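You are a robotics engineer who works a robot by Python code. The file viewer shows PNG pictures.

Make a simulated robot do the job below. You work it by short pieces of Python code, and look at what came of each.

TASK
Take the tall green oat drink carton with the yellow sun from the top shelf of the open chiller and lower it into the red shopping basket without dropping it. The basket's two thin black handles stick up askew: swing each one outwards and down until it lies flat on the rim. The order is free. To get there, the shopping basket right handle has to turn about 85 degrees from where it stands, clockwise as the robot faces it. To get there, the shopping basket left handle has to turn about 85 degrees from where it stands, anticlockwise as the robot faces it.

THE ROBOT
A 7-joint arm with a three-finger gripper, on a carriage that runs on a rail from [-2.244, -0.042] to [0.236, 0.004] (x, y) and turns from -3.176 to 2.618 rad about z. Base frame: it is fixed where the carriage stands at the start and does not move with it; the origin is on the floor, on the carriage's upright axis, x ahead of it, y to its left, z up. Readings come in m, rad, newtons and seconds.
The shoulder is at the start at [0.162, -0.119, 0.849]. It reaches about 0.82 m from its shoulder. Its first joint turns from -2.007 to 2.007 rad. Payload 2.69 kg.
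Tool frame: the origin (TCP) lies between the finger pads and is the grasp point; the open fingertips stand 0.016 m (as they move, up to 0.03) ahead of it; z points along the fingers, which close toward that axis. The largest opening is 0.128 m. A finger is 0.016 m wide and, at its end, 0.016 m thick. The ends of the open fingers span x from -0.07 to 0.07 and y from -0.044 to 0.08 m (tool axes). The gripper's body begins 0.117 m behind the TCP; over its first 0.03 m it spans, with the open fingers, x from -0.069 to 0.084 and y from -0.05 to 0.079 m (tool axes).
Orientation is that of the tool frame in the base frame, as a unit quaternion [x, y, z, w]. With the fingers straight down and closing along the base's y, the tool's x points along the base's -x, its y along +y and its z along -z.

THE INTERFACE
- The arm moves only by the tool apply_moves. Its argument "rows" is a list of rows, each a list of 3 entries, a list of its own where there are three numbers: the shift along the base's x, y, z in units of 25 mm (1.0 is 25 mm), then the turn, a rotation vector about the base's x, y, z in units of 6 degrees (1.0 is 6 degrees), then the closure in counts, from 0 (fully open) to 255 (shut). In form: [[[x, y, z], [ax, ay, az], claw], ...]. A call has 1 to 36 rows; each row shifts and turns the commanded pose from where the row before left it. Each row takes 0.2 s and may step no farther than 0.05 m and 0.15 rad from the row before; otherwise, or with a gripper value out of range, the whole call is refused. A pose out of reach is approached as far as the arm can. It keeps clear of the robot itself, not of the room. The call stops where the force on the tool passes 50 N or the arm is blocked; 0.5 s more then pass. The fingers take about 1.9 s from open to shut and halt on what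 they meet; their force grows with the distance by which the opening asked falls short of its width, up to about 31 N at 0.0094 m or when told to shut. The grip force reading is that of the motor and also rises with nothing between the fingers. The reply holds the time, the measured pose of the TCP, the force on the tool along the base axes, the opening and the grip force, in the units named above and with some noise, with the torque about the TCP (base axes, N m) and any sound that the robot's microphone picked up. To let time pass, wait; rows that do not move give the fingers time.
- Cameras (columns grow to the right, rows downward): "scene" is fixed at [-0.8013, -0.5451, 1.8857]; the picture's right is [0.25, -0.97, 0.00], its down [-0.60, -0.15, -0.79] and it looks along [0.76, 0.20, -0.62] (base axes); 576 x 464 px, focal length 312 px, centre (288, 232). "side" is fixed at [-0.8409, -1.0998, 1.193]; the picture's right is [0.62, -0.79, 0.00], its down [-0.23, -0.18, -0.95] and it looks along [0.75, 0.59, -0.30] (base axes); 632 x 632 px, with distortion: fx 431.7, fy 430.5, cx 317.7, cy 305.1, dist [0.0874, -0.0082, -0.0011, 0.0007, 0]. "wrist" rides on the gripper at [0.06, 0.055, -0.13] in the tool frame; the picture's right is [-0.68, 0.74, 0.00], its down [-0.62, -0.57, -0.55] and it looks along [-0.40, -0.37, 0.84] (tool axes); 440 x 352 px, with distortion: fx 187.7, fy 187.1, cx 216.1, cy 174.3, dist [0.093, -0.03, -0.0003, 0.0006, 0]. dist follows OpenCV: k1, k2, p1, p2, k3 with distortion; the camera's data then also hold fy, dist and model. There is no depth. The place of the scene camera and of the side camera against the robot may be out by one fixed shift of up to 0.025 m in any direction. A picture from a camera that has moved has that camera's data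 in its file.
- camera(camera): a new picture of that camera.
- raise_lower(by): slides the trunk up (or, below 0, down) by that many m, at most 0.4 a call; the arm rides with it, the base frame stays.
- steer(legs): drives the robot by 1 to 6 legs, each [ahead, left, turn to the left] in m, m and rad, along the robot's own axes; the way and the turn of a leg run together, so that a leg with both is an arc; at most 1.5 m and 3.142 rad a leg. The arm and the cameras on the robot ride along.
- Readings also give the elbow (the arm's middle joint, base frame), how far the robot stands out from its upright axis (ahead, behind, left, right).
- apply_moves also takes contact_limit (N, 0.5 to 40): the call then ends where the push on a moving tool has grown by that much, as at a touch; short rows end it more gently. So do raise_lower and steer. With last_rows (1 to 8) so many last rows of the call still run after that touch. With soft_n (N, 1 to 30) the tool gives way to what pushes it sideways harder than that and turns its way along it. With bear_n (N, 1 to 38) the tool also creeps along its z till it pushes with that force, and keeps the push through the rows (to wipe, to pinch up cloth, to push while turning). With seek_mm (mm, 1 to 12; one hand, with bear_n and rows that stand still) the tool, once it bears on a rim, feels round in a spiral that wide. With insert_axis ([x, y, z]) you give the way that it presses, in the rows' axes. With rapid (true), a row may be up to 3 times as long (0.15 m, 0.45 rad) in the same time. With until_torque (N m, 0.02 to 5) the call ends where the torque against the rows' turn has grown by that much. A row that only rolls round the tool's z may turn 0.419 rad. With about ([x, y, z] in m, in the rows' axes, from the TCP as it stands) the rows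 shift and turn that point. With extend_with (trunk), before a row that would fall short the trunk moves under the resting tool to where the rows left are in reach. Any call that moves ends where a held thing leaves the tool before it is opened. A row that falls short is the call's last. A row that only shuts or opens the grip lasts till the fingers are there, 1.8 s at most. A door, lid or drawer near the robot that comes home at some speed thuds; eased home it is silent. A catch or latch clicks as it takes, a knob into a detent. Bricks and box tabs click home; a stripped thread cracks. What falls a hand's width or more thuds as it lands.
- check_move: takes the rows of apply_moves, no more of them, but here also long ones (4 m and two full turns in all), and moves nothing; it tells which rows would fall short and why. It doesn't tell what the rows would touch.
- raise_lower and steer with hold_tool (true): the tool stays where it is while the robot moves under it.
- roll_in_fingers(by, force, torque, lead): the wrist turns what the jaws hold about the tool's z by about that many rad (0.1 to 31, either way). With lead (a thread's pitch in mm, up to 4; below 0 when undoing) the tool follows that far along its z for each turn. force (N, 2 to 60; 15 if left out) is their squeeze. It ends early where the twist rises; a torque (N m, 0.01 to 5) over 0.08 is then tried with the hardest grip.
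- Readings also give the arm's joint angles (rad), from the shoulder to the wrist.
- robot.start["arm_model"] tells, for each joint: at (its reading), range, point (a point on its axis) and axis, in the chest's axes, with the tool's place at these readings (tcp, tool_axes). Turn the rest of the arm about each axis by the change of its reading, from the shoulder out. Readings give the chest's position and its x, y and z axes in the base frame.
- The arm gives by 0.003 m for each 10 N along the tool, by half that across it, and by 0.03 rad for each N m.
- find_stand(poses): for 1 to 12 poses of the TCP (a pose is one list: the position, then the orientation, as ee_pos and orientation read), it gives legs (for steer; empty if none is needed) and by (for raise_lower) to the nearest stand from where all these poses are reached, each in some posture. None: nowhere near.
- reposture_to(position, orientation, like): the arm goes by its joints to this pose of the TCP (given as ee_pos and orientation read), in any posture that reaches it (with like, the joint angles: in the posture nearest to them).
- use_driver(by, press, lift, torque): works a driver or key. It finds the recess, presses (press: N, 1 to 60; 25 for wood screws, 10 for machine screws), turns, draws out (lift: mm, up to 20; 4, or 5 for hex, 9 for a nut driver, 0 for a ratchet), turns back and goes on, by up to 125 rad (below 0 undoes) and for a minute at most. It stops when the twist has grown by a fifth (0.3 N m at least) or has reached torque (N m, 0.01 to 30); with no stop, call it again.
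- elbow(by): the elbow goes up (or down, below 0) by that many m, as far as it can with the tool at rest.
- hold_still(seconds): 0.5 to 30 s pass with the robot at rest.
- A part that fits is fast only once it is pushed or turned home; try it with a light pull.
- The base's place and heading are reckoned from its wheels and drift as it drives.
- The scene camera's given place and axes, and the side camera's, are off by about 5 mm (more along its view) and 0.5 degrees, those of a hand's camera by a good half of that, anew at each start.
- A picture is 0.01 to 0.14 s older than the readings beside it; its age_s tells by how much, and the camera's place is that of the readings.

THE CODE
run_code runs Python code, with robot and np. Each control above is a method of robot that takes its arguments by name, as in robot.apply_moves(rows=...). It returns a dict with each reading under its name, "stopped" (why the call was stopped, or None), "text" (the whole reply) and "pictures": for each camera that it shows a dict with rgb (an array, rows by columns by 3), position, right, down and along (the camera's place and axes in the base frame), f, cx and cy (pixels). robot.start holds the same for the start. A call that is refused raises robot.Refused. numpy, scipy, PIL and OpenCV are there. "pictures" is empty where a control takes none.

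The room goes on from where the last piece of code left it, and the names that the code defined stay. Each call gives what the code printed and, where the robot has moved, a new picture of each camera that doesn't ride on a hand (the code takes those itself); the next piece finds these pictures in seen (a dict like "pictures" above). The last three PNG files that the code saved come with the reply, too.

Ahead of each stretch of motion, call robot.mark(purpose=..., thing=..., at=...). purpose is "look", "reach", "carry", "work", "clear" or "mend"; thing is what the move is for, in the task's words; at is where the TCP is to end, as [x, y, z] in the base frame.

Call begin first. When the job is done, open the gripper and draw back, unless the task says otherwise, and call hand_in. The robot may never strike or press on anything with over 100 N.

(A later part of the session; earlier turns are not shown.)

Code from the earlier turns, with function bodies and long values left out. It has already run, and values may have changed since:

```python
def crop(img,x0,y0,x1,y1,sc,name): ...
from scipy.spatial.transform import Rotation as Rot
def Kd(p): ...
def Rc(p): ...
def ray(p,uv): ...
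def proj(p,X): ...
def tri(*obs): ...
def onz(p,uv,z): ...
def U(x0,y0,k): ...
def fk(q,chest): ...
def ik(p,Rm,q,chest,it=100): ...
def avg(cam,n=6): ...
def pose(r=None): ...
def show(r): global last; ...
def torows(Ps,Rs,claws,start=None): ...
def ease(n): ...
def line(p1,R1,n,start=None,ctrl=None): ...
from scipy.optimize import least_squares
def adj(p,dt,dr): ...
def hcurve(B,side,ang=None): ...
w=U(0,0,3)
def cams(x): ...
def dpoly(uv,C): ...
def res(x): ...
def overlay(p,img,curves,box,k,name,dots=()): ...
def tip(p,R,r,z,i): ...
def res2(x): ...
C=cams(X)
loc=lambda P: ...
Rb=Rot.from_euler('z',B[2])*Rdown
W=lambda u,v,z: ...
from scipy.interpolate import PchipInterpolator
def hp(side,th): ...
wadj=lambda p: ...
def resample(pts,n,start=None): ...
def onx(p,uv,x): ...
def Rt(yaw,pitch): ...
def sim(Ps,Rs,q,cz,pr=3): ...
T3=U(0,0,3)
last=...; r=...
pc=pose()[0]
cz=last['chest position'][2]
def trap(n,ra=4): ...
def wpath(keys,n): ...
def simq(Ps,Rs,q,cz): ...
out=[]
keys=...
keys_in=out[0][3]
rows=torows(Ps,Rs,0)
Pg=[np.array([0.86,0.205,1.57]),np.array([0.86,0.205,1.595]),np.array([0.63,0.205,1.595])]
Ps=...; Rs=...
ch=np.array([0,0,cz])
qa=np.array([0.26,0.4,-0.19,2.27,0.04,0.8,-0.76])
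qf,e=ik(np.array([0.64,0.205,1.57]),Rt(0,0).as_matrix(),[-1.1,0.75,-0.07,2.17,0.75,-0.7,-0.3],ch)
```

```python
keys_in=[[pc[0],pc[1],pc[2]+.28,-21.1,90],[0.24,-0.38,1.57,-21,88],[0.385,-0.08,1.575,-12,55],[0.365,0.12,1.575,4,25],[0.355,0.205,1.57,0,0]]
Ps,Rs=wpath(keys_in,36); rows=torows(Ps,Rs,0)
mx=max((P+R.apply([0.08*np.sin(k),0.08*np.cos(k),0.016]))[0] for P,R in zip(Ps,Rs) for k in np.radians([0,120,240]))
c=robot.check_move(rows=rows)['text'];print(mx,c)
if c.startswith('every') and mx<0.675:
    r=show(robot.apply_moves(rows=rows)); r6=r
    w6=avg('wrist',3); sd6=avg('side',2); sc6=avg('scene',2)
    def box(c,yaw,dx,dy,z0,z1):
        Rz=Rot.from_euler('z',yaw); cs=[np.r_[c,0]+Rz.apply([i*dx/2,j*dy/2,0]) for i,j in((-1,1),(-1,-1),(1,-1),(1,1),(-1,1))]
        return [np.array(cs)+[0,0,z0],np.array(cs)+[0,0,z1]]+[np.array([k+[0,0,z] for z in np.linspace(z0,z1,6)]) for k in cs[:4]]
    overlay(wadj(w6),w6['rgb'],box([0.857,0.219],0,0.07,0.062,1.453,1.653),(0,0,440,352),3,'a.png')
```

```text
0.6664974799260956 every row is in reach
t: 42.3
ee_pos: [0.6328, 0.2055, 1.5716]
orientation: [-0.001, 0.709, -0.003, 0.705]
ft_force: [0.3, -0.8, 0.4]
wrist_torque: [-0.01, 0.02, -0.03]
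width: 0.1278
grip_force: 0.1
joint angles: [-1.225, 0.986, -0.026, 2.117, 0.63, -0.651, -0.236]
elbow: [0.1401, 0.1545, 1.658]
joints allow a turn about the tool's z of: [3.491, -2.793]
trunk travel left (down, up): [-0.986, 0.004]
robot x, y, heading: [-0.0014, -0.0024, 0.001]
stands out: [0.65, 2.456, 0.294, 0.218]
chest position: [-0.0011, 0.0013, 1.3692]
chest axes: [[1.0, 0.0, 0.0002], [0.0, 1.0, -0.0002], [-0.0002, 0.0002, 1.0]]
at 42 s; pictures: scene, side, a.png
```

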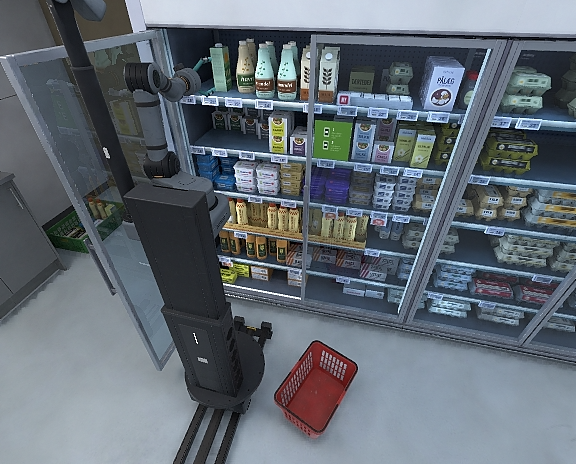

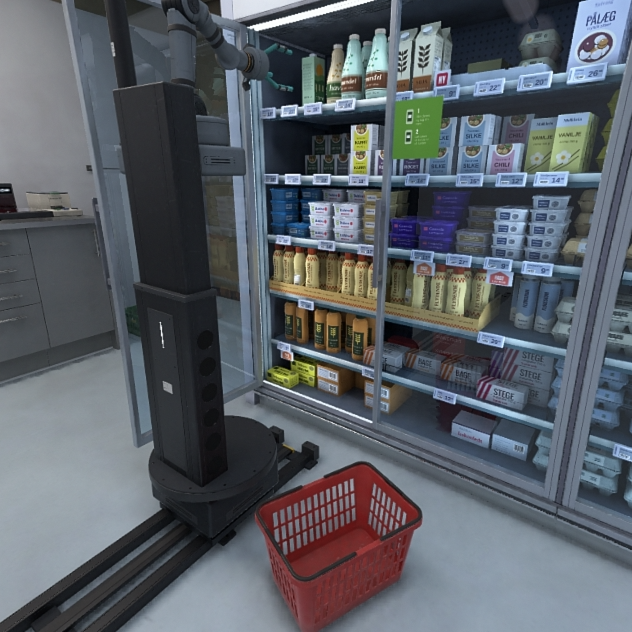

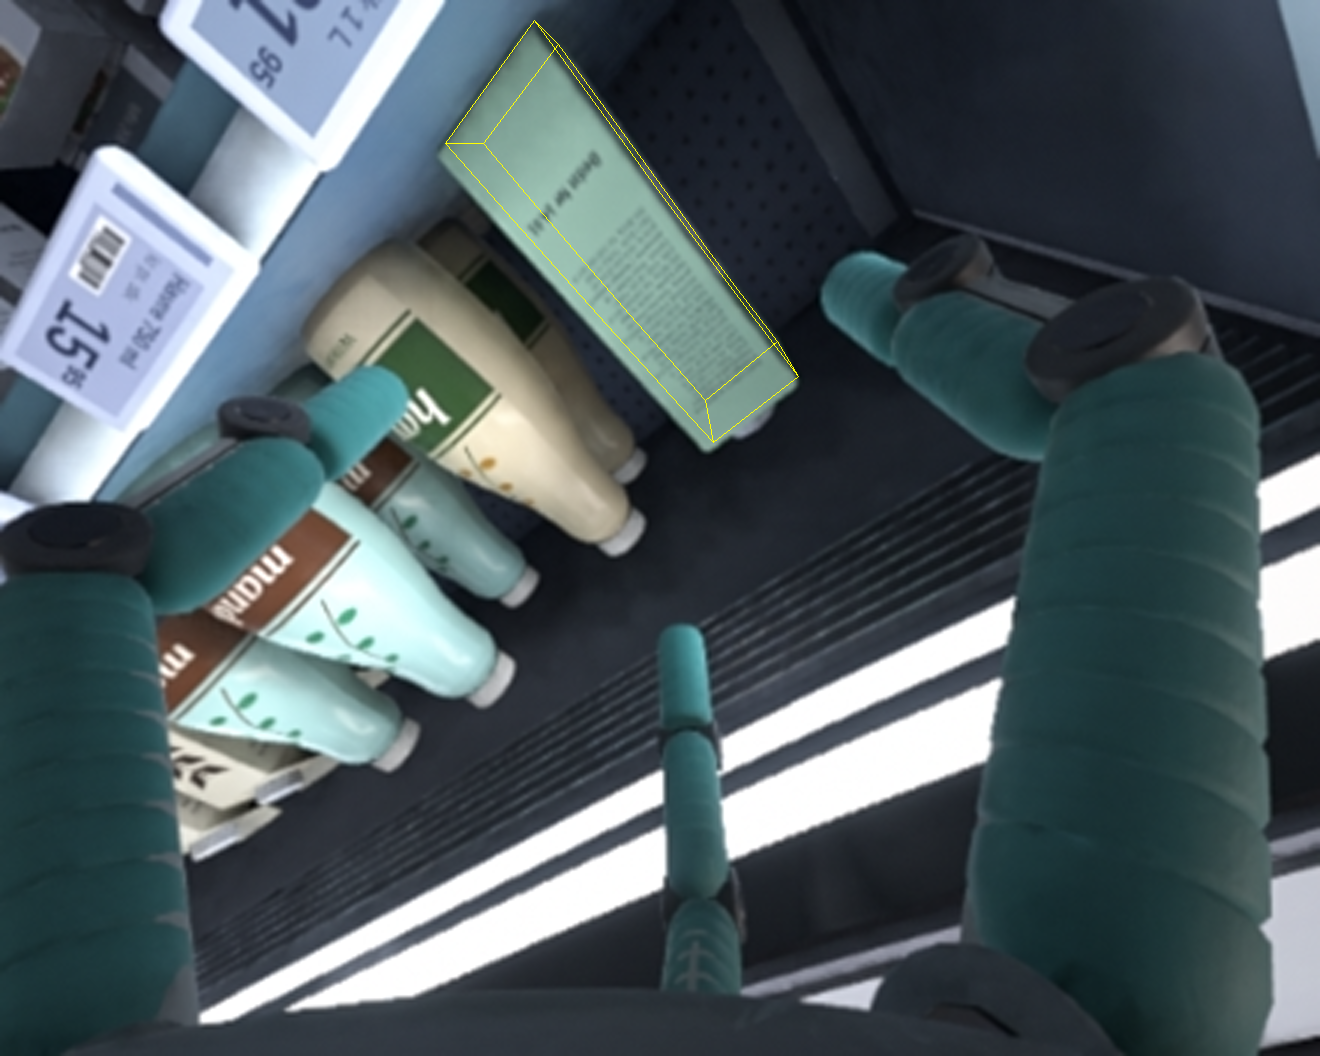

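```python
G=U(195,30,14);Hh=U(285,40,14);a=U(170,20,7); b=U(240,0,6)
def corner(y,i,j,k): return np.r_[y[0],y[1],0]+Rot.from_euler('z',y[2]).apply([i*y[3]/2,j*y[4]/2,0])+[0,0,y[5+k]]
OB=[('w',(-1,1,0),w(534,20)),('w',(-1,-1,0),w(440,154)),('w',(-1,-1,1),w(708,452)),('w',(-1,1,1),w(799,378)),
('sc',(-1,1,1),G(205,252)),('sc',(-1,-1,1),G(381,254)),('sc',(1,-1,1),G(460,228)),('sc',(-1,1,0),G(283,857)),('sc',(-1,-1,0),G(448,866)),('sc',(1,-1,0),G(520,808)),
('sd',(-1,1,1),Hh(238,254)),('sd',(-1,-1,1),Hh(410,228)),('sd',(1,-1,1),Hh(558,262))]
TP=[(w(622,536),G(668,170),Hh(742,80)),(w(492,682),a(651,177),b(686,216)),(w(398,746),a(820,180),b(843,182)),(w(125,295),a(444,578),b(437,652))]
def cc(y): return {'w':wadj(w6),'sc':adj(C['sc'],np.zeros(3),np.r_[y[7:9],0]),'sd':adj(C['sd'],np.zeros(3),np.r_[y[9:11],0])}
def rb(y):
    K=cc(y);o=[]
    for c_,ijk,uv in OB:o+=list((proj(K[c_],corner(y,*ijk))[0]-uv)/(0.7 if c_=='w' else 0.4))
    for n,t in enumerate(TP):
        for c_,uv in zip(('w','sc','sd'),t): o+=list((proj(K[c_],y[11+3*n:14+3*n])[0]-uv)/(2 if c_=='w' else 0.5))
    return np.r_[o,y[7:11]/0.004]
y0=np.r_[0.857,0.218,0,0.07,0.062,1.453,1.653,0,0,0,0,0.85,0.09,1.68,0.78,-0.04,1.68,0.78,-0.15,1.68,0.7,0.1,1.44]
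f=least_squares(rb,y0,x_scale=0.01);Y=f.x;print(Y,np.sqrt(np.mean(f.fun**2)));print(np.sqrt(np.diag(np.linalg.inv(f.jac.T@f.jac)))[:7])
K=cc(Y)
for x_ in(0.695,0.705,0.715): print('tag top',onx(K['w'],w(328,168),x_),onx(K['w'],w(260,268),x_),'lip',onx(K['w'],w(290,215),x_+0.01))
print('bottle left',onx(K['w'],w(440,262),Y[11]+0.015))
crop(sd6['rgb'],230,30,330,125,10,'a.png')
```

```text
[ 0.8506  0.218   0.017   0.0745  0.0659  1.4547  1.6511  0.0016  0.0003  0.0004  0.0005  0.8445  0.0862  1.6776  0.7769 -0.038   1.6778  0.7803
 -0.1503  1.6786  0.7005  0.104   1.4355] 0.4907309636834638
[0.003  0.001  0.024  0.0032 0.0009 0.0006 0.001 ]
tag top [0.695  0.1873 1.46  ] [0.695  0.1479 1.46  ] lip [0.705  0.1635 1.4559]
tag top [0.705  0.1835 1.4571] [0.705  0.1421 1.4571] lip [0.715  0.1587 1.4529]
tag top [0.715  0.1796 1.4542] [0.715  0.1362 1.4542] lip [0.725  0.1539 1.4499]
bottle left [0.8595 0.1317 1.4761]
at 42 s; pictures: a.png
```

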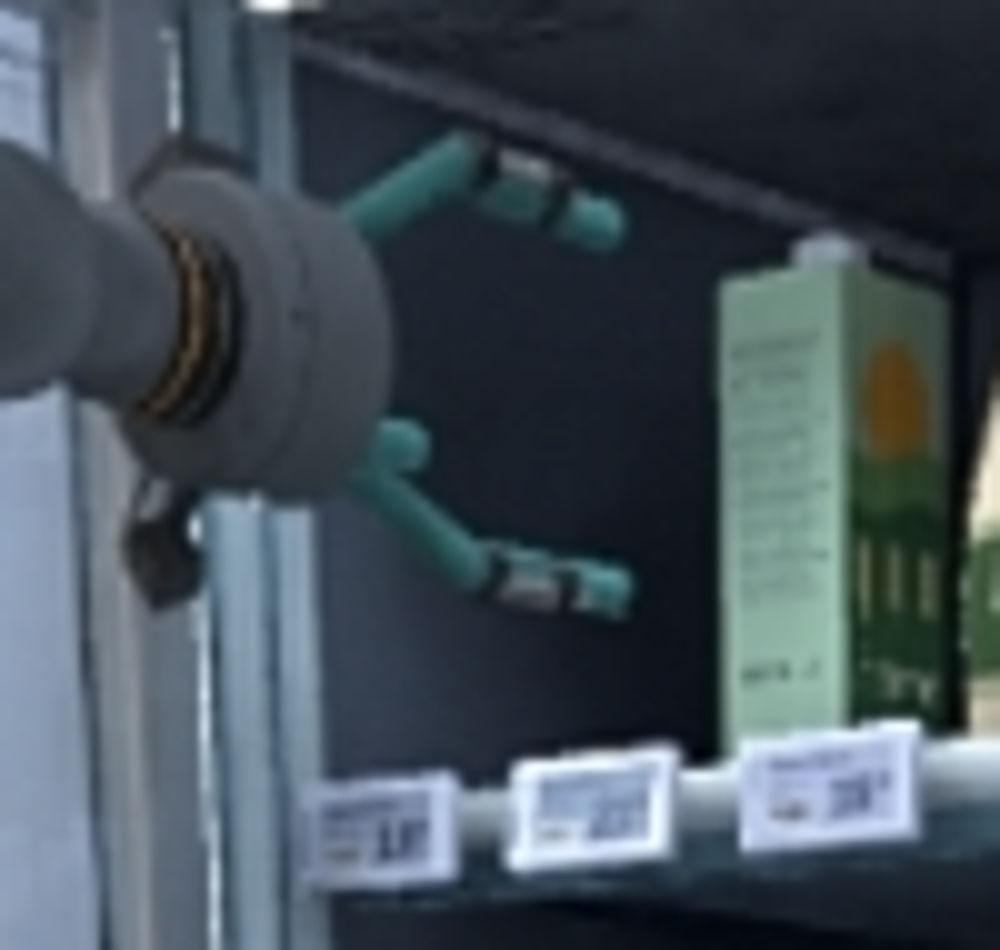

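```python
Rg=Rt(0.7,0)
Ps,Rs=line([0.778,0.2015,1.566],Rg,12); rows=torows(Ps,Rs,0)
c=robot.check_move(rows=torows(Ps+[np.array([0.853,0.204,1.565]),np.array([0.853,0.204,1.59]),np.array([0.62,0.204,1.59])],Rs+[Rg]*3,0))['text'];print(c)
if c.startswith('every'):
    robot.mark(purpose='reach',thing='tall green oat drink carton',at=[0.853,0.204,1.565])
    r=show(robot.apply_moves(rows=rows)); r7=r
    w7=avg('wrist',3)
    overlay(wadj(w7),w7['rgb'],box(Y[:2],Y[2],Y[3],Y[4],1.48,Y[6]),(0,0,440,352),3,'a.png')
```

```text
every row is in reach
t: 45.0
ee_pos: [0.7812, 0.2012, 1.565]
orientation: [-0.005, 0.708, 0.003, 0.706]
ft_force: [-0.4, 0.7, 0.9]
wrist_torque: [0.01, -0.01, -0.01]
width: 0.1278
grip_force: 0.1
joint angles: [-0.974, 0.782, 0.349, 1.637, 0.56, -0.52, -0.26]
elbow: [0.28, 0.1543, 1.6244]
joints allow a turn about the tool's z of: [3.491, -2.793]
trunk travel left (down, up): [-0.986, 0.004]
robot x, y, heading: [-0.0014, -0.0024, 0.001]
stands out: [0.797, 2.456, 0.288, 0.219]
chest position: [-0.0006, 0.0012, 1.3692]
chest axes: [[1.0, 0.0, -0.0002], [0.0, 1.0, 0.0], [0.0002, 0.0, 1.0]]
at 45 s; pictures: scene, side, a.png
```

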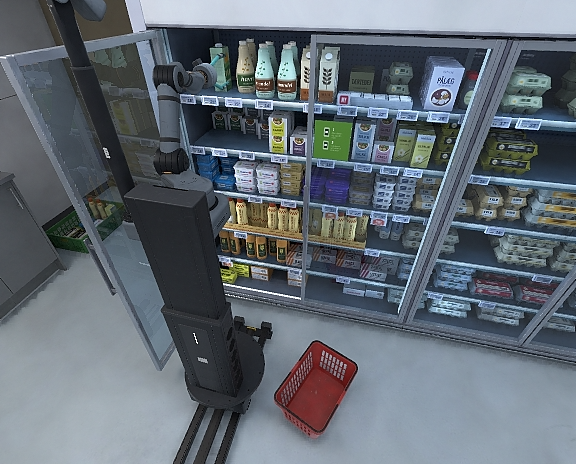

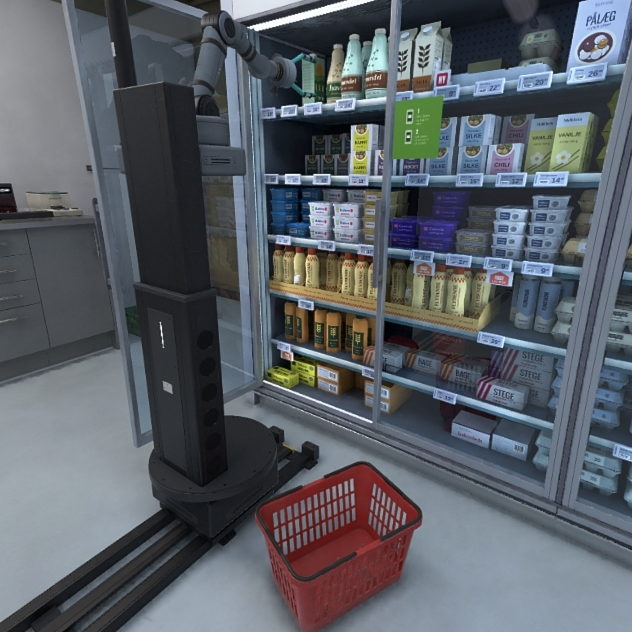

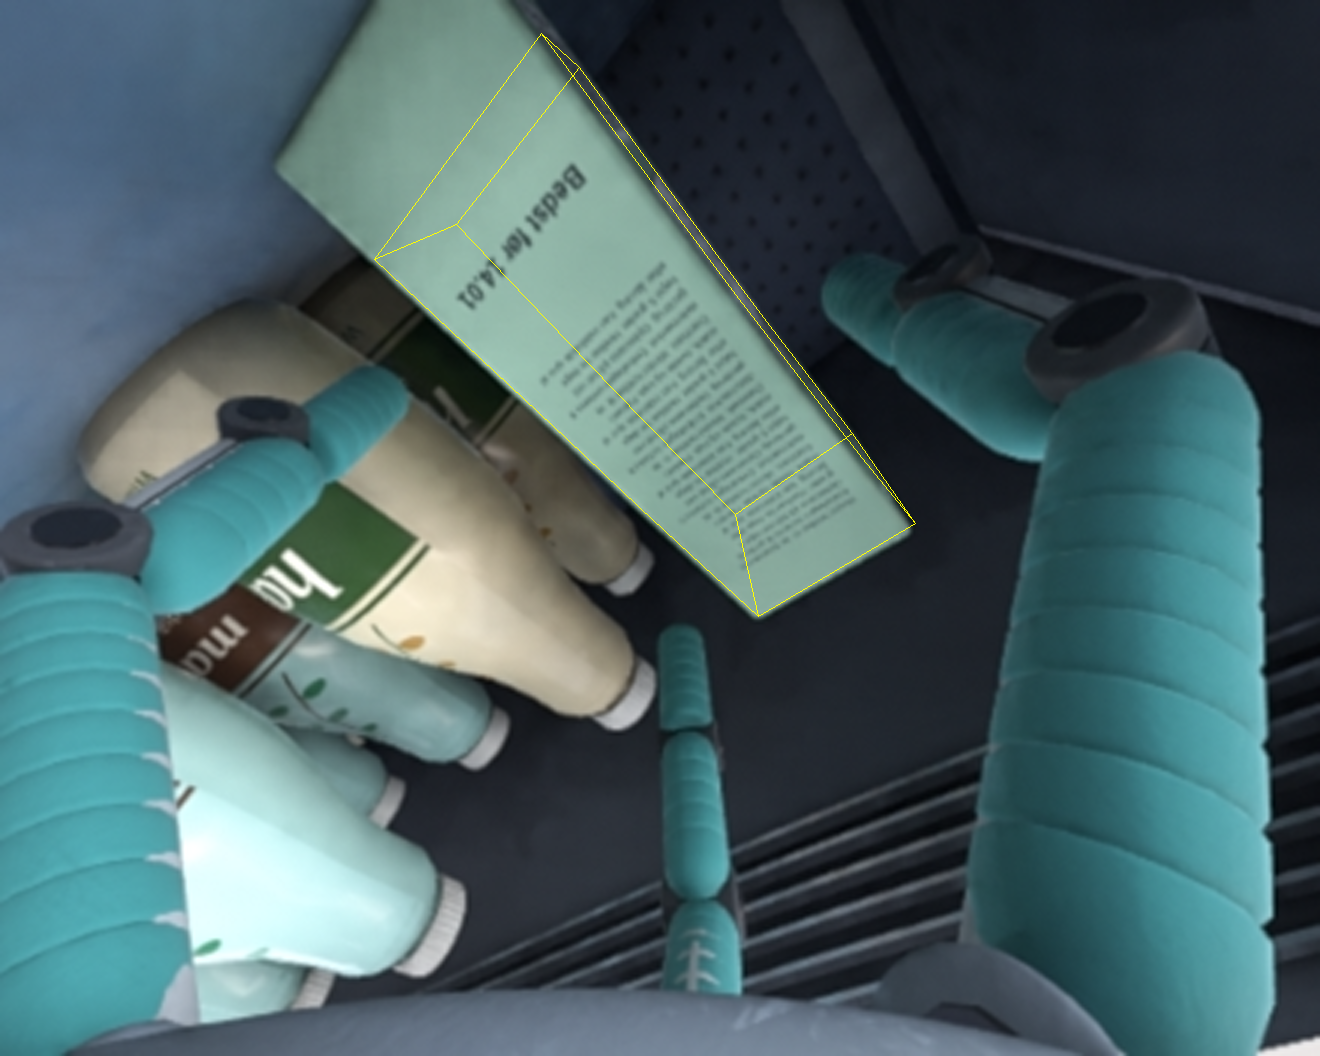

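```python
pa=pose()[0]
Ps=[np.array([x,y_,1.565]) for x,y_ in((0.80,0.2013),(0.82,0.2016),(0.84,0.2025),(0.853,0.2035))]
r=show(robot.apply_moves(rows=torows(Ps,[Rg]*4,0),contact_limit=4))
w8=avg('wrist',1); crop(w8['rgb'],0,0,440,352,2,'a.png')
if not r['stopped'] and abs(r['ee_pos'][0]-0.853)<0.007 and abs(r['ee_pos'][1]-0.2035)<0.004:
    r=show(robot.apply_moves(rows=[[[0,0,0],[0,0,0],255]])); rg=r
    w9=avg('wrist',2); crop(w9['rgb'],0,0,440,352,2,'b.png'); crop(avg('side',1)['rgb'],250,30,360,125,8,'c.png')
```

```text
t: 48.3
ee_pos: [0.853, 0.2034, 1.5647]
orientation: [-0.004, 0.707, 0.007, 0.708]
ft_force: [0.1, -0.4, 0.1]
wrist_torque: [0.02, -0.02, -0.03]
width: 0.1278
grip_force: 0.0
joint angles: [-0.857, 0.661, 0.565, 1.278, 0.689, -0.379, -0.469]
elbow: [0.3415, 0.1536, 1.5913]
joints allow a turn about the tool's z of: [3.491, -2.443]
trunk travel left (down, up): [-0.986, 0.004]
robot x, y, heading: [-0.0014, -0.0024, 0.001]
stands out: [0.87, 2.456, 0.291, 0.219]
chest position: [-0.0006, 0.0011, 1.3692]
chest axes: [[1.0, 0.0, -0.0002], [0.0, 1.0, 0.0], [0.0002, 0.0, 1.0]]
t: 50.0
ee_pos: [0.8528, 0.2045, 1.5655]
orientation: [-0.007, 0.706, 0.007, 0.708]
ft_force: [-0.3, 1.9, -0.1]
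mean force: [-0.04, 0.67, -0.12]
wrist_torque: [0.04, -0.07, 0.1]
width: 0.093
grip_force: 29.1
joint angles: [-0.853, 0.658, 0.564, 1.281, 0.674, -0.377, -0.459]
elbow: [0.3415, 0.1536, 1.5913]
joints allow a turn about the tool's z of: [3.491, -2.443]
trunk travel left (down, up): [-0.986, 0.004]
robot x, y, heading: [-0.0014, -0.0024, 0.001]
stands out: [0.879, 2.456, 0.281, 0.219]
chest position: [-0.001, 0.0016, 1.3692]
chest axes: [[1.0, 0.0001, 0.0001], [-0.0001, 1.0, -0.0004], [-0.0001, 0.0004, 1.0]]
at 50 s; pictures: scene, side, a.png, b.png, c.png
```

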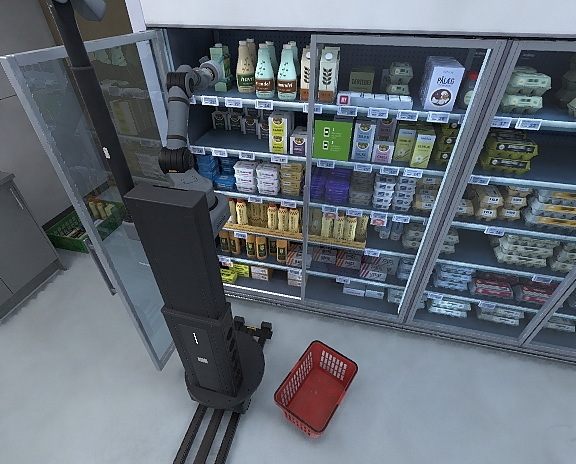

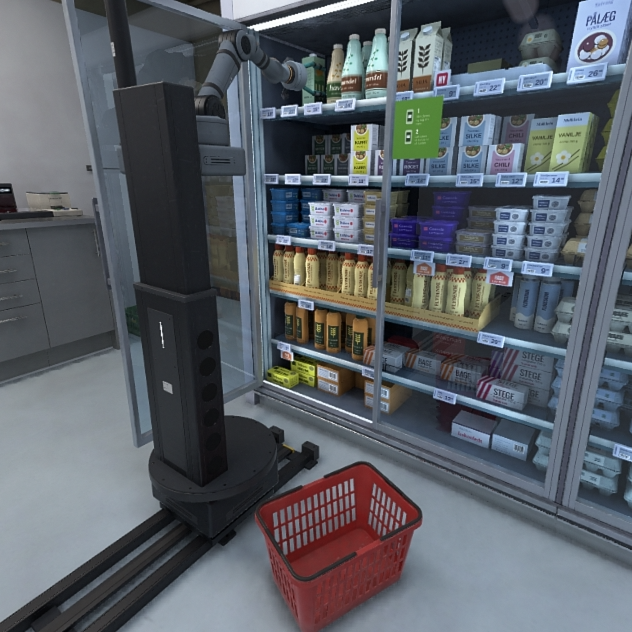

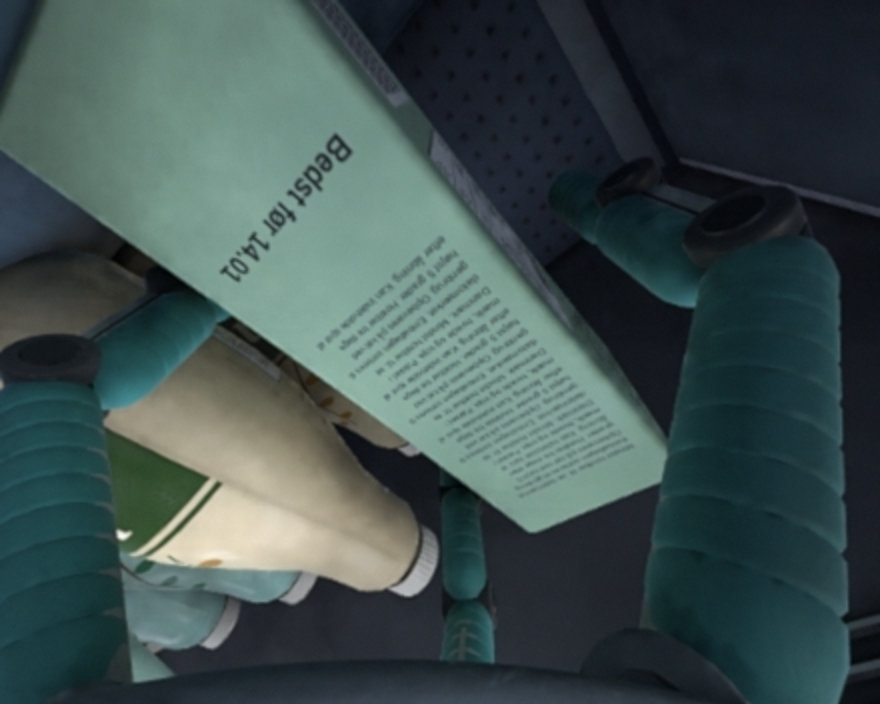

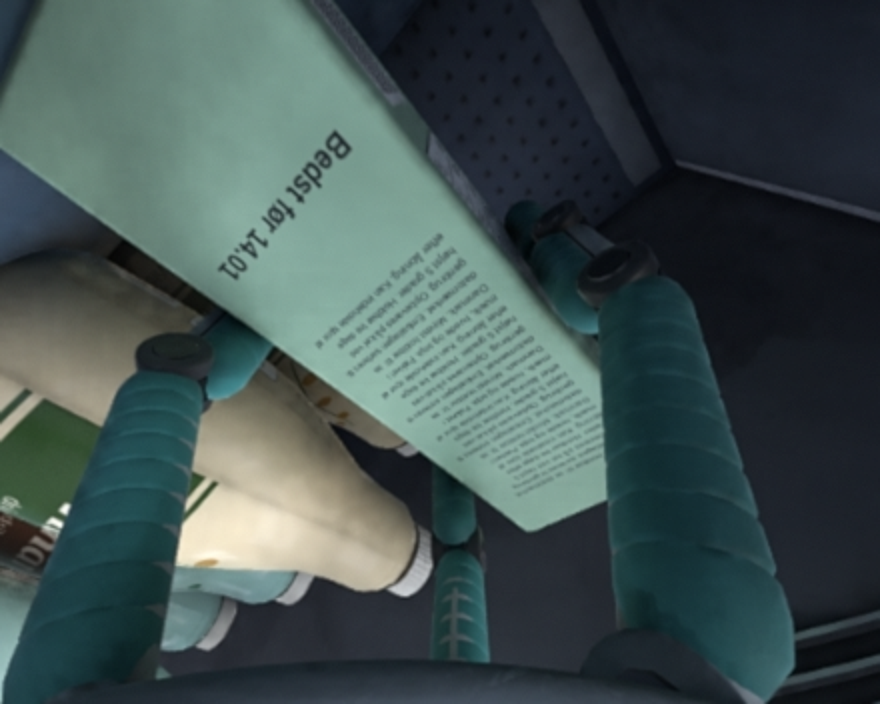

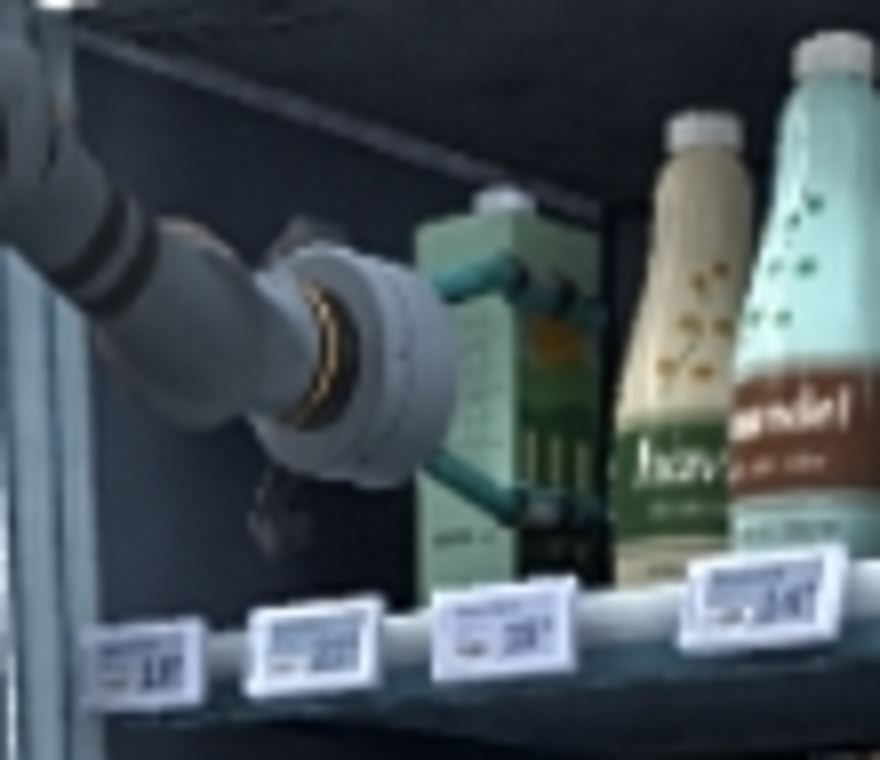

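```python
pg,Rgm=pose(rg)
cen_t=Rgm.inv().apply(np.array([Y[0],0.2175,(Y[5]+Y[6])/2])-pg); print(cen_t)
robot.mark(purpose='carry',thing='tall green oat drink carton',at=W(0.005,-0.013,0.045).tolist())
Ps,Rs=line([0.845,0.204,1.596],Rg,6,ctrl=[0.853,0.204,1.59])
r=show(robot.apply_moves(rows=torows(Ps,Rs,255)))
w10=avg('wrist',1); crop(w10['rgb'],0,0,440,352,2,'a.png'); crop(avg('side',1)['rgb'],240,0,360,125,8,'b.png')
```

```text
[ 0.0126  0.013  -0.002 ]
t: 52.5
ee_pos: [0.8438, 0.2033, 1.595]
orientation: [-0.003, 0.707, 0.004, 0.707]
ft_force: [-0.4, -0.3, -10.2]
wrist_torque: [-0.12, -0.01, -0.01]
width: 0.093
grip_force: 29.8
joint angles: [-0.859, 0.66, 0.515, 1.229, 0.92, -0.298, -0.752]
elbow: [0.3328, 0.154, 1.6026]
joints allow a turn about the tool's z of: [5.585, -2.269]
trunk travel left (down, up): [-0.986, 0.004]
robot x, y, heading: [-0.0014, -0.0024, 0.001]
stands out: [0.87, 2.456, 0.28, 0.219]
chest position: [0.0008, 0.0006, 1.3686]
chest axes: [[1.0, 0.0, -0.0013], [0.0, 1.0, -0.0003], [0.0013, 0.0003, 1.0]]
at 52 s; pictures: scene, side, a.png, b.png
```

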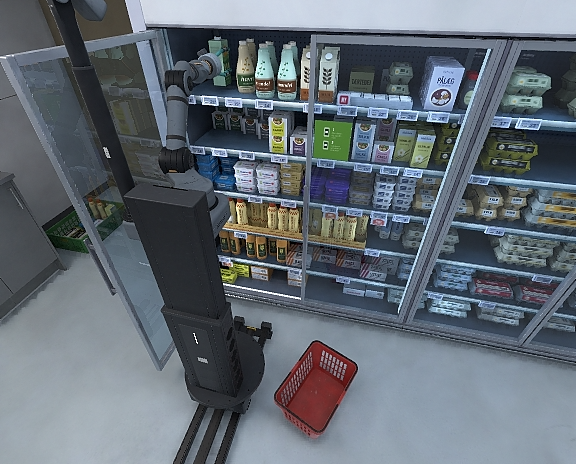

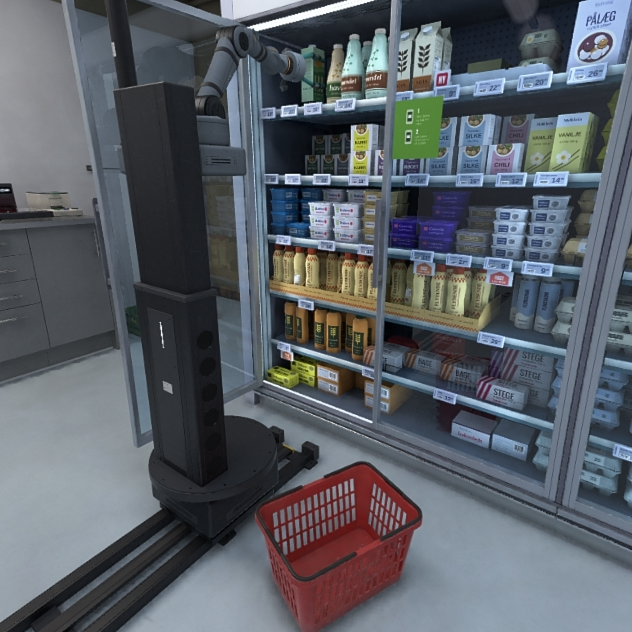

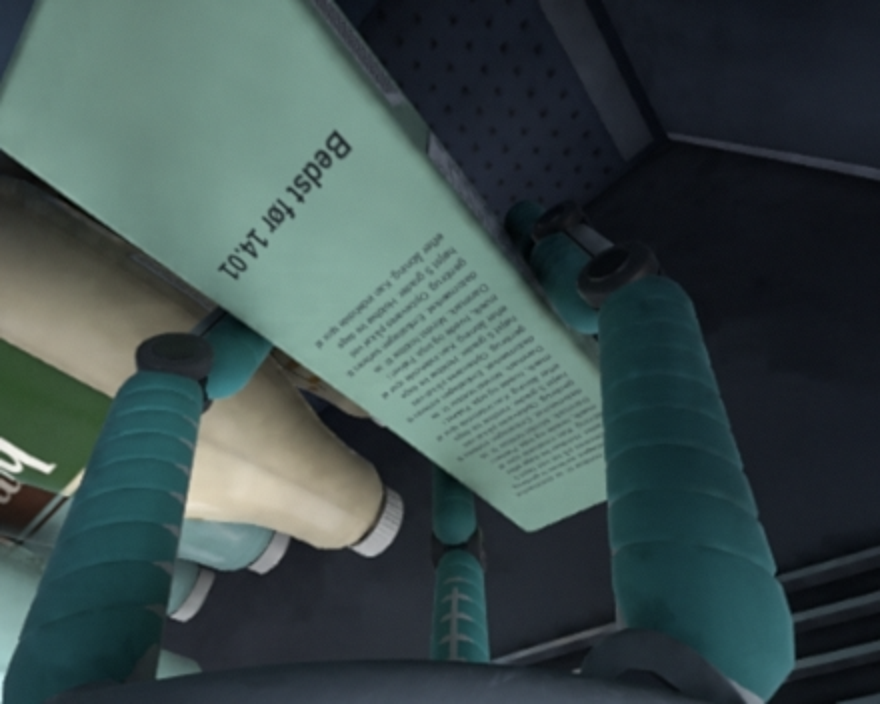

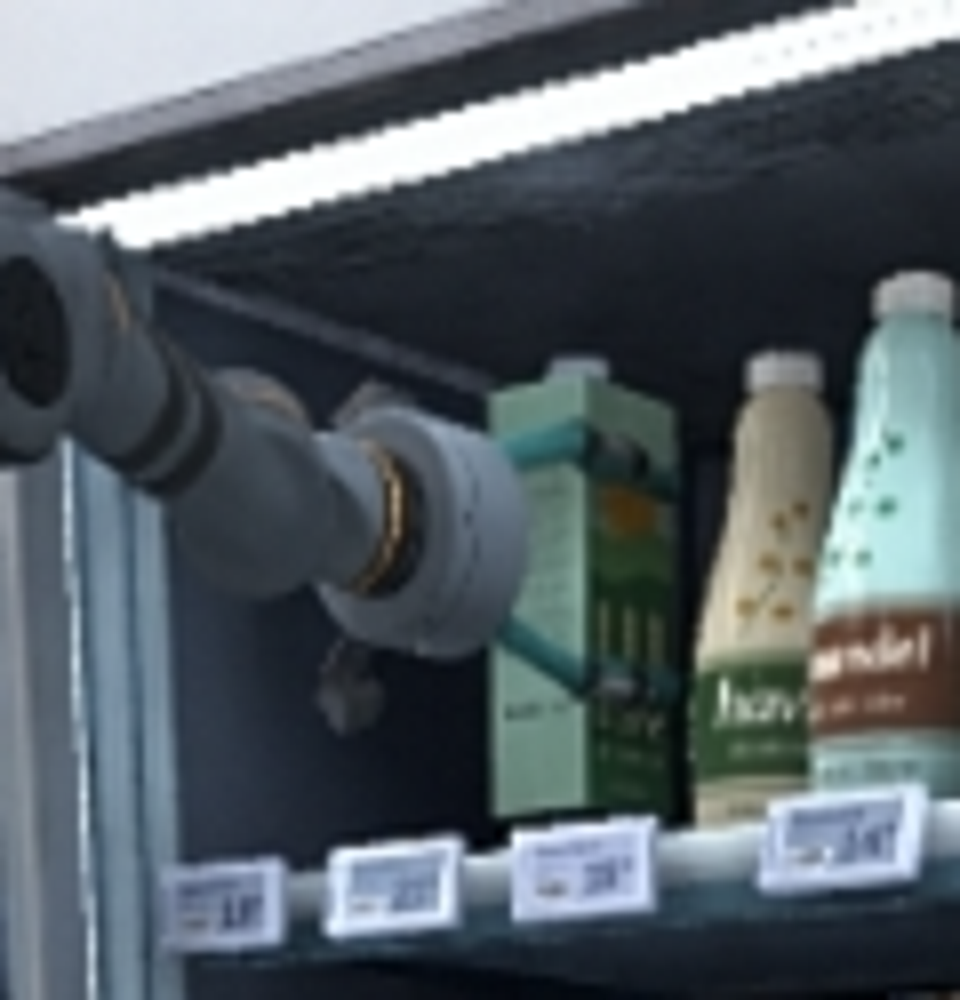

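```python
Ps,Rs=line([0.61,0.20,1.594],Rt(0,0),16); rows=torows(Ps,Rs,255)
c=robot.check_move(rows=rows)['text'];print(c)
if c.startswith('every'): r=show(robot.apply_moves(rows=rows))
CT=np.array([cen_t+[i,j*0.034,k*0.038] for i in(-0.098,0.098) for j in(-1,1) for k in(-1,1)]+[cen_t+[-0.116,0,0.01]])
def clear(Ps,Rs):
    A=np.vstack([P+R.apply(CT) for P,R in zip(Ps,Rs)])
    return round(0.695-A[:,0].max(),3), round(np.hypot(np.maximum(0,0.56-A[:,0]),np.maximum(0,A[:,1]+0.30)).min(),3)
pc,Rc_=pose(); wc=pc-Rc_.apply([0,0,.28]); tgt=W(0.004,-0.013,0); out=[]
for y2 in(-25,-15):
  for y3 in(-15,-8,0):
    for p3 in(20,30):
      for x3 in(0.33,):
        keys=[[*wc,0,0],[x3,0.11,1.595,y3,p3],[0.36,-0.08,1.59,y2,60],[0.24,-0.38,1.56,-22,88],[tgt[0],tgt[1],1.53,-21.1,90]]
        Ps,Rs=wpath(keys,36);Q,E=simq(Ps,Rs,last['joint angles'],cz);D=np.diff(Q,axis=0)
        t=robot.check_move(rows=torows(Ps,Rs,255))['text'];out.append(keys)
        print(len(out)-1,y2,y3,p3,np.round([(D**2).sum(),np.abs(D).max(),E],3),Q[-1].round(2),clear(Ps,Rs),t[:100])
```

```text
every row is in reach
t: 56.1
ee_pos: [0.6094, 0.1991, 1.5945]
orientation: [0.002, 0.707, -0.002, 0.707]
ft_force: [-0.9, -0.2, -10.3]
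wrist_torque: [-0.14, -0.03, 0.05]
width: 0.093
grip_force: 29.1
joint angles: [-1.206, 0.958, -0.154, 2.145, 0.702, -0.562, -0.361]
elbow: [0.1064, 0.1464, 1.6575]
joints allow a turn about the tool's z of: [3.665, -2.793]
trunk travel left (down, up): [-0.986, 0.004]
robot x, y, heading: [-0.0014, -0.0024, 0.001]
stands out: [0.635, 2.456, 0.279, 0.219]
chest position: [0.0005, 0.0007, 1.3686]
chest axes: [[1.0, 0.0, -0.001], [0.0, 1.0, -0.0004], [0.001, 0.0004, 1.0]]
0 -25 -15 20 [5.014 1.368 0.003] [ 0.59  1.31  0.78  1.01 -0.48  1.61 -2.01] (np.float64(0.035), np.float64(0.067)) would fall short: row 16, 17, 18, 19, 20, 21, 22, 23, 24, 25, 26, 27, 28, 29, 30, 31, 32, 33, 34, 35
1 -25 -15 30 [4.039 0.653 0.265] [ 1.95 -0.76  0.34  1.64  2.86 -1.01 -3.  ] (np.float64(0.035), np.float64(0.064)) would fall short: row 16, 17, 18, 19, 20, 21, 22, 23, 24, 25, 26, 27, 28, 29, 30, 31, 32, 33, 34, 35
2 -25 -8 20 [0.526 0.109 0.   ] [ 0.75  1.14  0.68  1.22 -0.43  1.48 -1.94] (np.float64(0.035), np.float64(0.067)) every row is in reach
3 -25 -8 30 [1.387 0.591 0.001] [ 0.54  1.37  0.82  0.93 -0.5   1.66 -2.04] (np.float64(0.036), np.float64(0.064)) every row is in reach
4 -25 0 20 [0.801 0.232 0.058] [ 0.79  1.09  0.65  1.26 -0.42  1.45 -1.93] (np.float64(0.038), np.float64(0.067)) every row is in reach
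5 -25 0 30 [0.549 0.128 0.002] [ 0.78  1.1   0.66  1.25 -0.42  1.46 -1.93] (np.float64(0.038), np.float64(0.063)) every row is in reach
6 -15 -15 20 [0.768 0.262 0.   ] [ 0.58  1.32  0.79  1.   -0.48  1.62 -2.01] (np.float64(0.036), np.float64(0.076)) every row is in reach
7 -15 -15 30 [4.122 0.661 0.27 ] [ 1.95 -0.76  0.34  1.64  2.86 -1.01 -3.  ] (np.float64(0.035), np.float64(0.073)) would fall short: row 16, 17, 18, 19, 20, 21, 22, 23, 24, 25, 26, 27, 28, 29, 30, 31, 32, 33, 34, 35
8 -15 -8 20 [0.504 0.113 0.006] [ 0.85  1.02  0.62  1.32 -0.41  1.42 -1.9 ] (np.float64(0.035), np.float64(0.074)) every row is in reach
9 -15 -8 30 [1.012 0.339 0.003] [ 0.56  1.34  0.81  0.96 -0.49  1.64 -2.03] (np.float64(0.035), np.float64(0.07)) would fall short: row 16, 17, 18, 19, 20, 21, 22, 23, 24, 25, 26, 27, 28, 29, 30, 31, 32, 34, 36 (ro
10 -15 0 20 [0.812 0.266 0.062] [ 0.83  1.03  0.63  1.31 -0.41  1.43 -1.91] (np.float64(0.038), np.float64(0.073)) every row is in reach
11 -15 0 30 [0.511 0.126 0.004] [ 0.82  1.05  0.64  1.3  -0.41  1.43 -1.91] (np.float64(0.038), np.float64(0.07)) every row is in reach
at 56 s; pictures: scene, side
```

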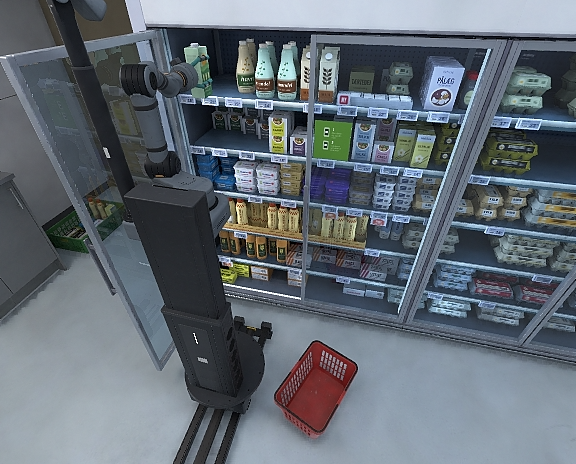

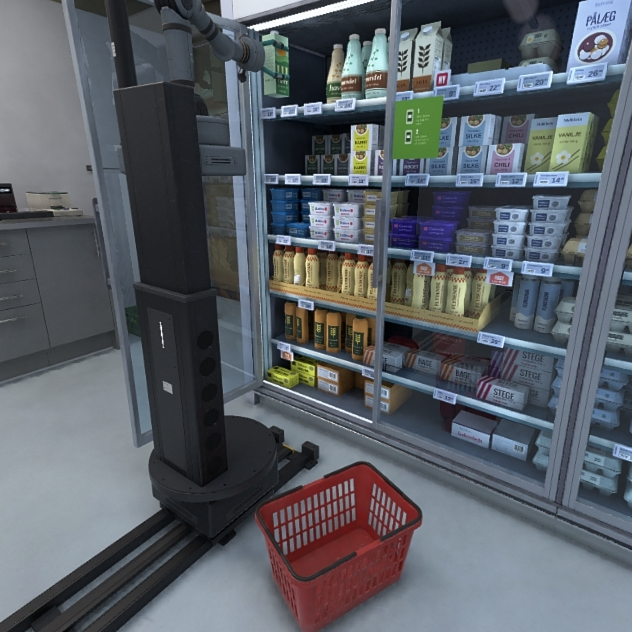

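```python
keys=[[*wc,0,0],[0.33,0.11,1.595,-4,23],[0.355,-0.08,1.59,-18,60],[0.215,-0.37,1.56,-22,88],[tgt[0],tgt[1],1.52,-21.1,90]]
Ps,Rs=wpath(keys,36);Q,E=simq(Ps,Rs,last['joint angles'],cz);D=np.diff(Q,axis=0);rows=torows(Ps,Rs,255)
c=robot.check_move(rows=rows)['text'];print(np.abs(D).max(),E,clear(Ps,Rs),c,max(np.linalg.norm(x[0]) for x in rows)*.025,max(np.linalg.norm(x[1]) for x in rows)*6)
if c.startswith('every') and np.abs(D).max()<0.2:
    r=show(robot.apply_moves(rows=rows))
    w11=avg('wrist',1); crop(w11['rgb'],0,0,440,352,2,'a.png')
    for dn in(0.8,0.9,0.98):
        Ps,Rs=line(tgt+[0,0,0.035+dn],Rb,20);Q,E=simq(Ps,Rs,last['joint angles'],cz)
        print(dn,Q[-1],E,np.abs(np.diff(Q,axis=0)).max(),robot.check_move(rows=torows(Ps,Rs,255))['text'])
```

```text
0.12632227679449937 0.01585614420004869 (np.float64(0.036), np.float64(0.078)) every row is in reach 0.03701868246750163 4.815284416263298
t: 65.0
ee_pos: [0.0388, -0.5275, 1.2396]
orientation: [0.183, 0.983, 0.0, 0.004]
ft_force: [0.8, -0.3, -10.1]
wrist_torque: [-0.18, -0.04, 0.01]
width: 0.093
grip_force: 29.7
joint angles: [0.539, 1.372, 0.84, 0.937, -2.646, -1.634, 2.089]
elbow: [0.1152, -0.3035, 1.5366]
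joints allow a turn about the tool's z of: [0.873, -5.411]
trunk travel left (down, up): [-0.986, 0.004]
robot x, y, heading: [-0.0014, -0.0024, 0.001]
stands out: [0.448, 2.456, 0.233, 0.592]
chest position: [-0.0001, -0.0009, 1.3687]
chest axes: [[1.0, 0.0, -0.0002], [0.0, 1.0, 0.0008], [0.0002, -0.0008, 1.0]]
0.8 [ 0.6122  1.2864  1.9251  0.3368 -2.8623 -1.0279  1.8865] 0.0043052589326543446 0.08751301450975602 every row is in reach
0.9 [ 0.4134  1.4969  1.5643  0.6945 -2.8623 -1.0317  1.876 ] 0.002212574559259647 0.05242973451604871 every row is in reach
0.98 [ 0.3788  1.5322  1.3229  0.8857 -2.8465 -1.0921  1.8941] 4.000092745453971e-06 0.041317788845238734 every row is in reach
at 65 s; pictures: scene, side, a.png
```

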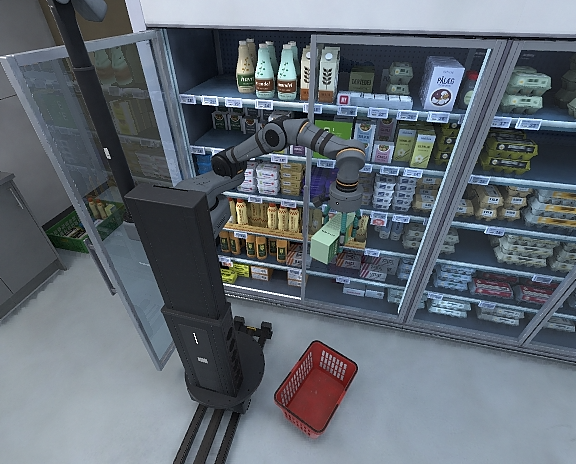

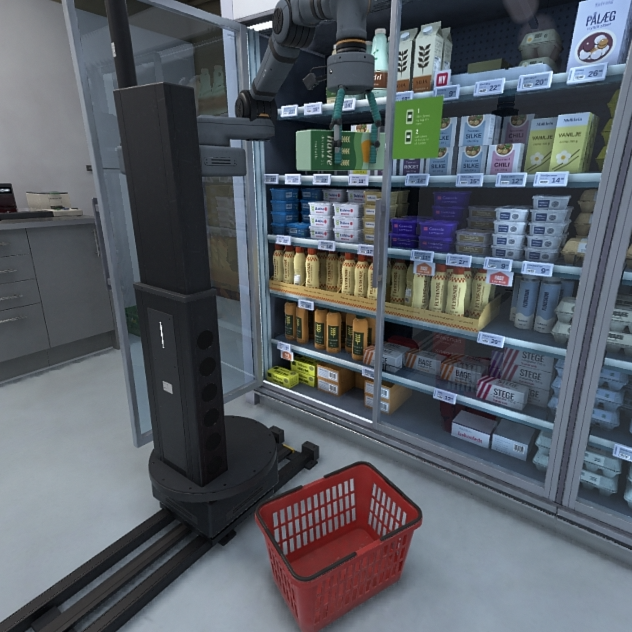

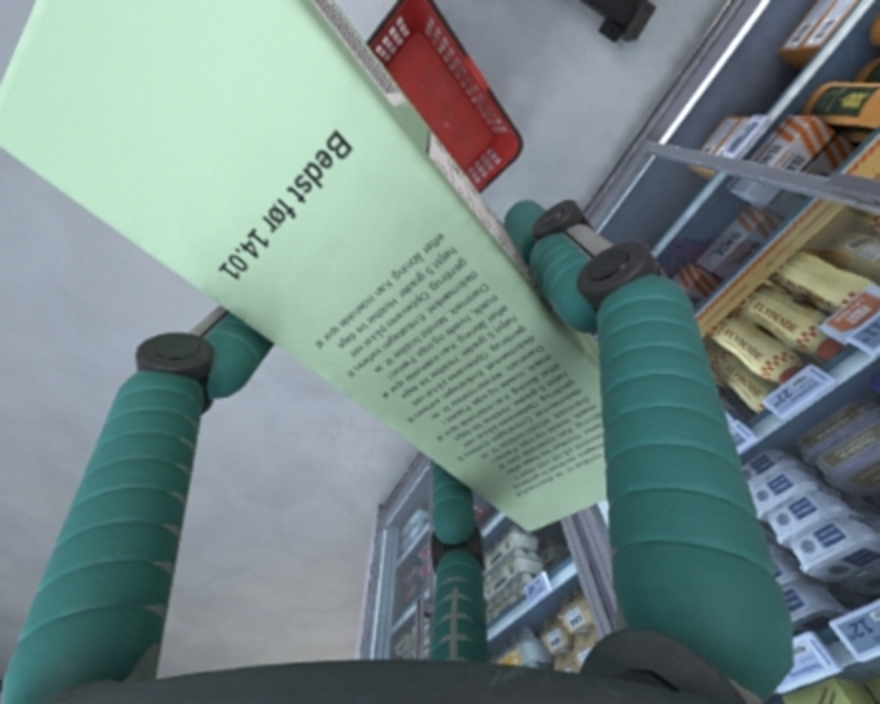

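```python
for by in (-0.4,-0.4,-0.16):
    r=robot.raise_lower(by=by); last=r
    if r['stopped'] or r['ft_force'][2]>-7: break
show(r); print(loc(r['ee_pos']))
w12=avg('wrist',1); crop(w12['rgb'],0,0,440,352,2,'a.png'); crop(avg('side',1)['rgb'],200,350,450,632,4,'b.png')
Ps,Rs=line(tgt+[0,0,0.03],Rb,20);print(robot.check_move(rows=torows(Ps,Rs,255))['text'])
```

```text
t: 78.0
ee_pos: [0.0394, -0.5268, 0.281]
orientation: [0.183, 0.983, 0.001, 0.002]
ft_force: [-0.4, -0.6, -10.6]
wrist_torque: [-0.19, -0.05, 0.01]
width: 0.093
grip_force: 28.7
joint angles: [0.541, 1.367, 0.843, 0.925, -2.642, -1.646, 2.096]
elbow: [0.1165, -0.3048, 0.5729]
trunk travel left (down, up): [-0.026, 0.964]
robot x, y, heading: [-0.0014, -0.0024, 0.001]
stands out: [0.448, 2.456, 0.234, 0.592]
chest position: [-0.0007, -0.0007, 0.408]
chest axes: [[1.0, 0.0, -0.0001], [0.0, 1.0, 0.0009], [0.0001, -0.0009, 1.0]]
[ 0.0035 -0.0152  0.281 ]
every row is in reach
at 78 s; pictures: scene, side, a.png, b.png
```

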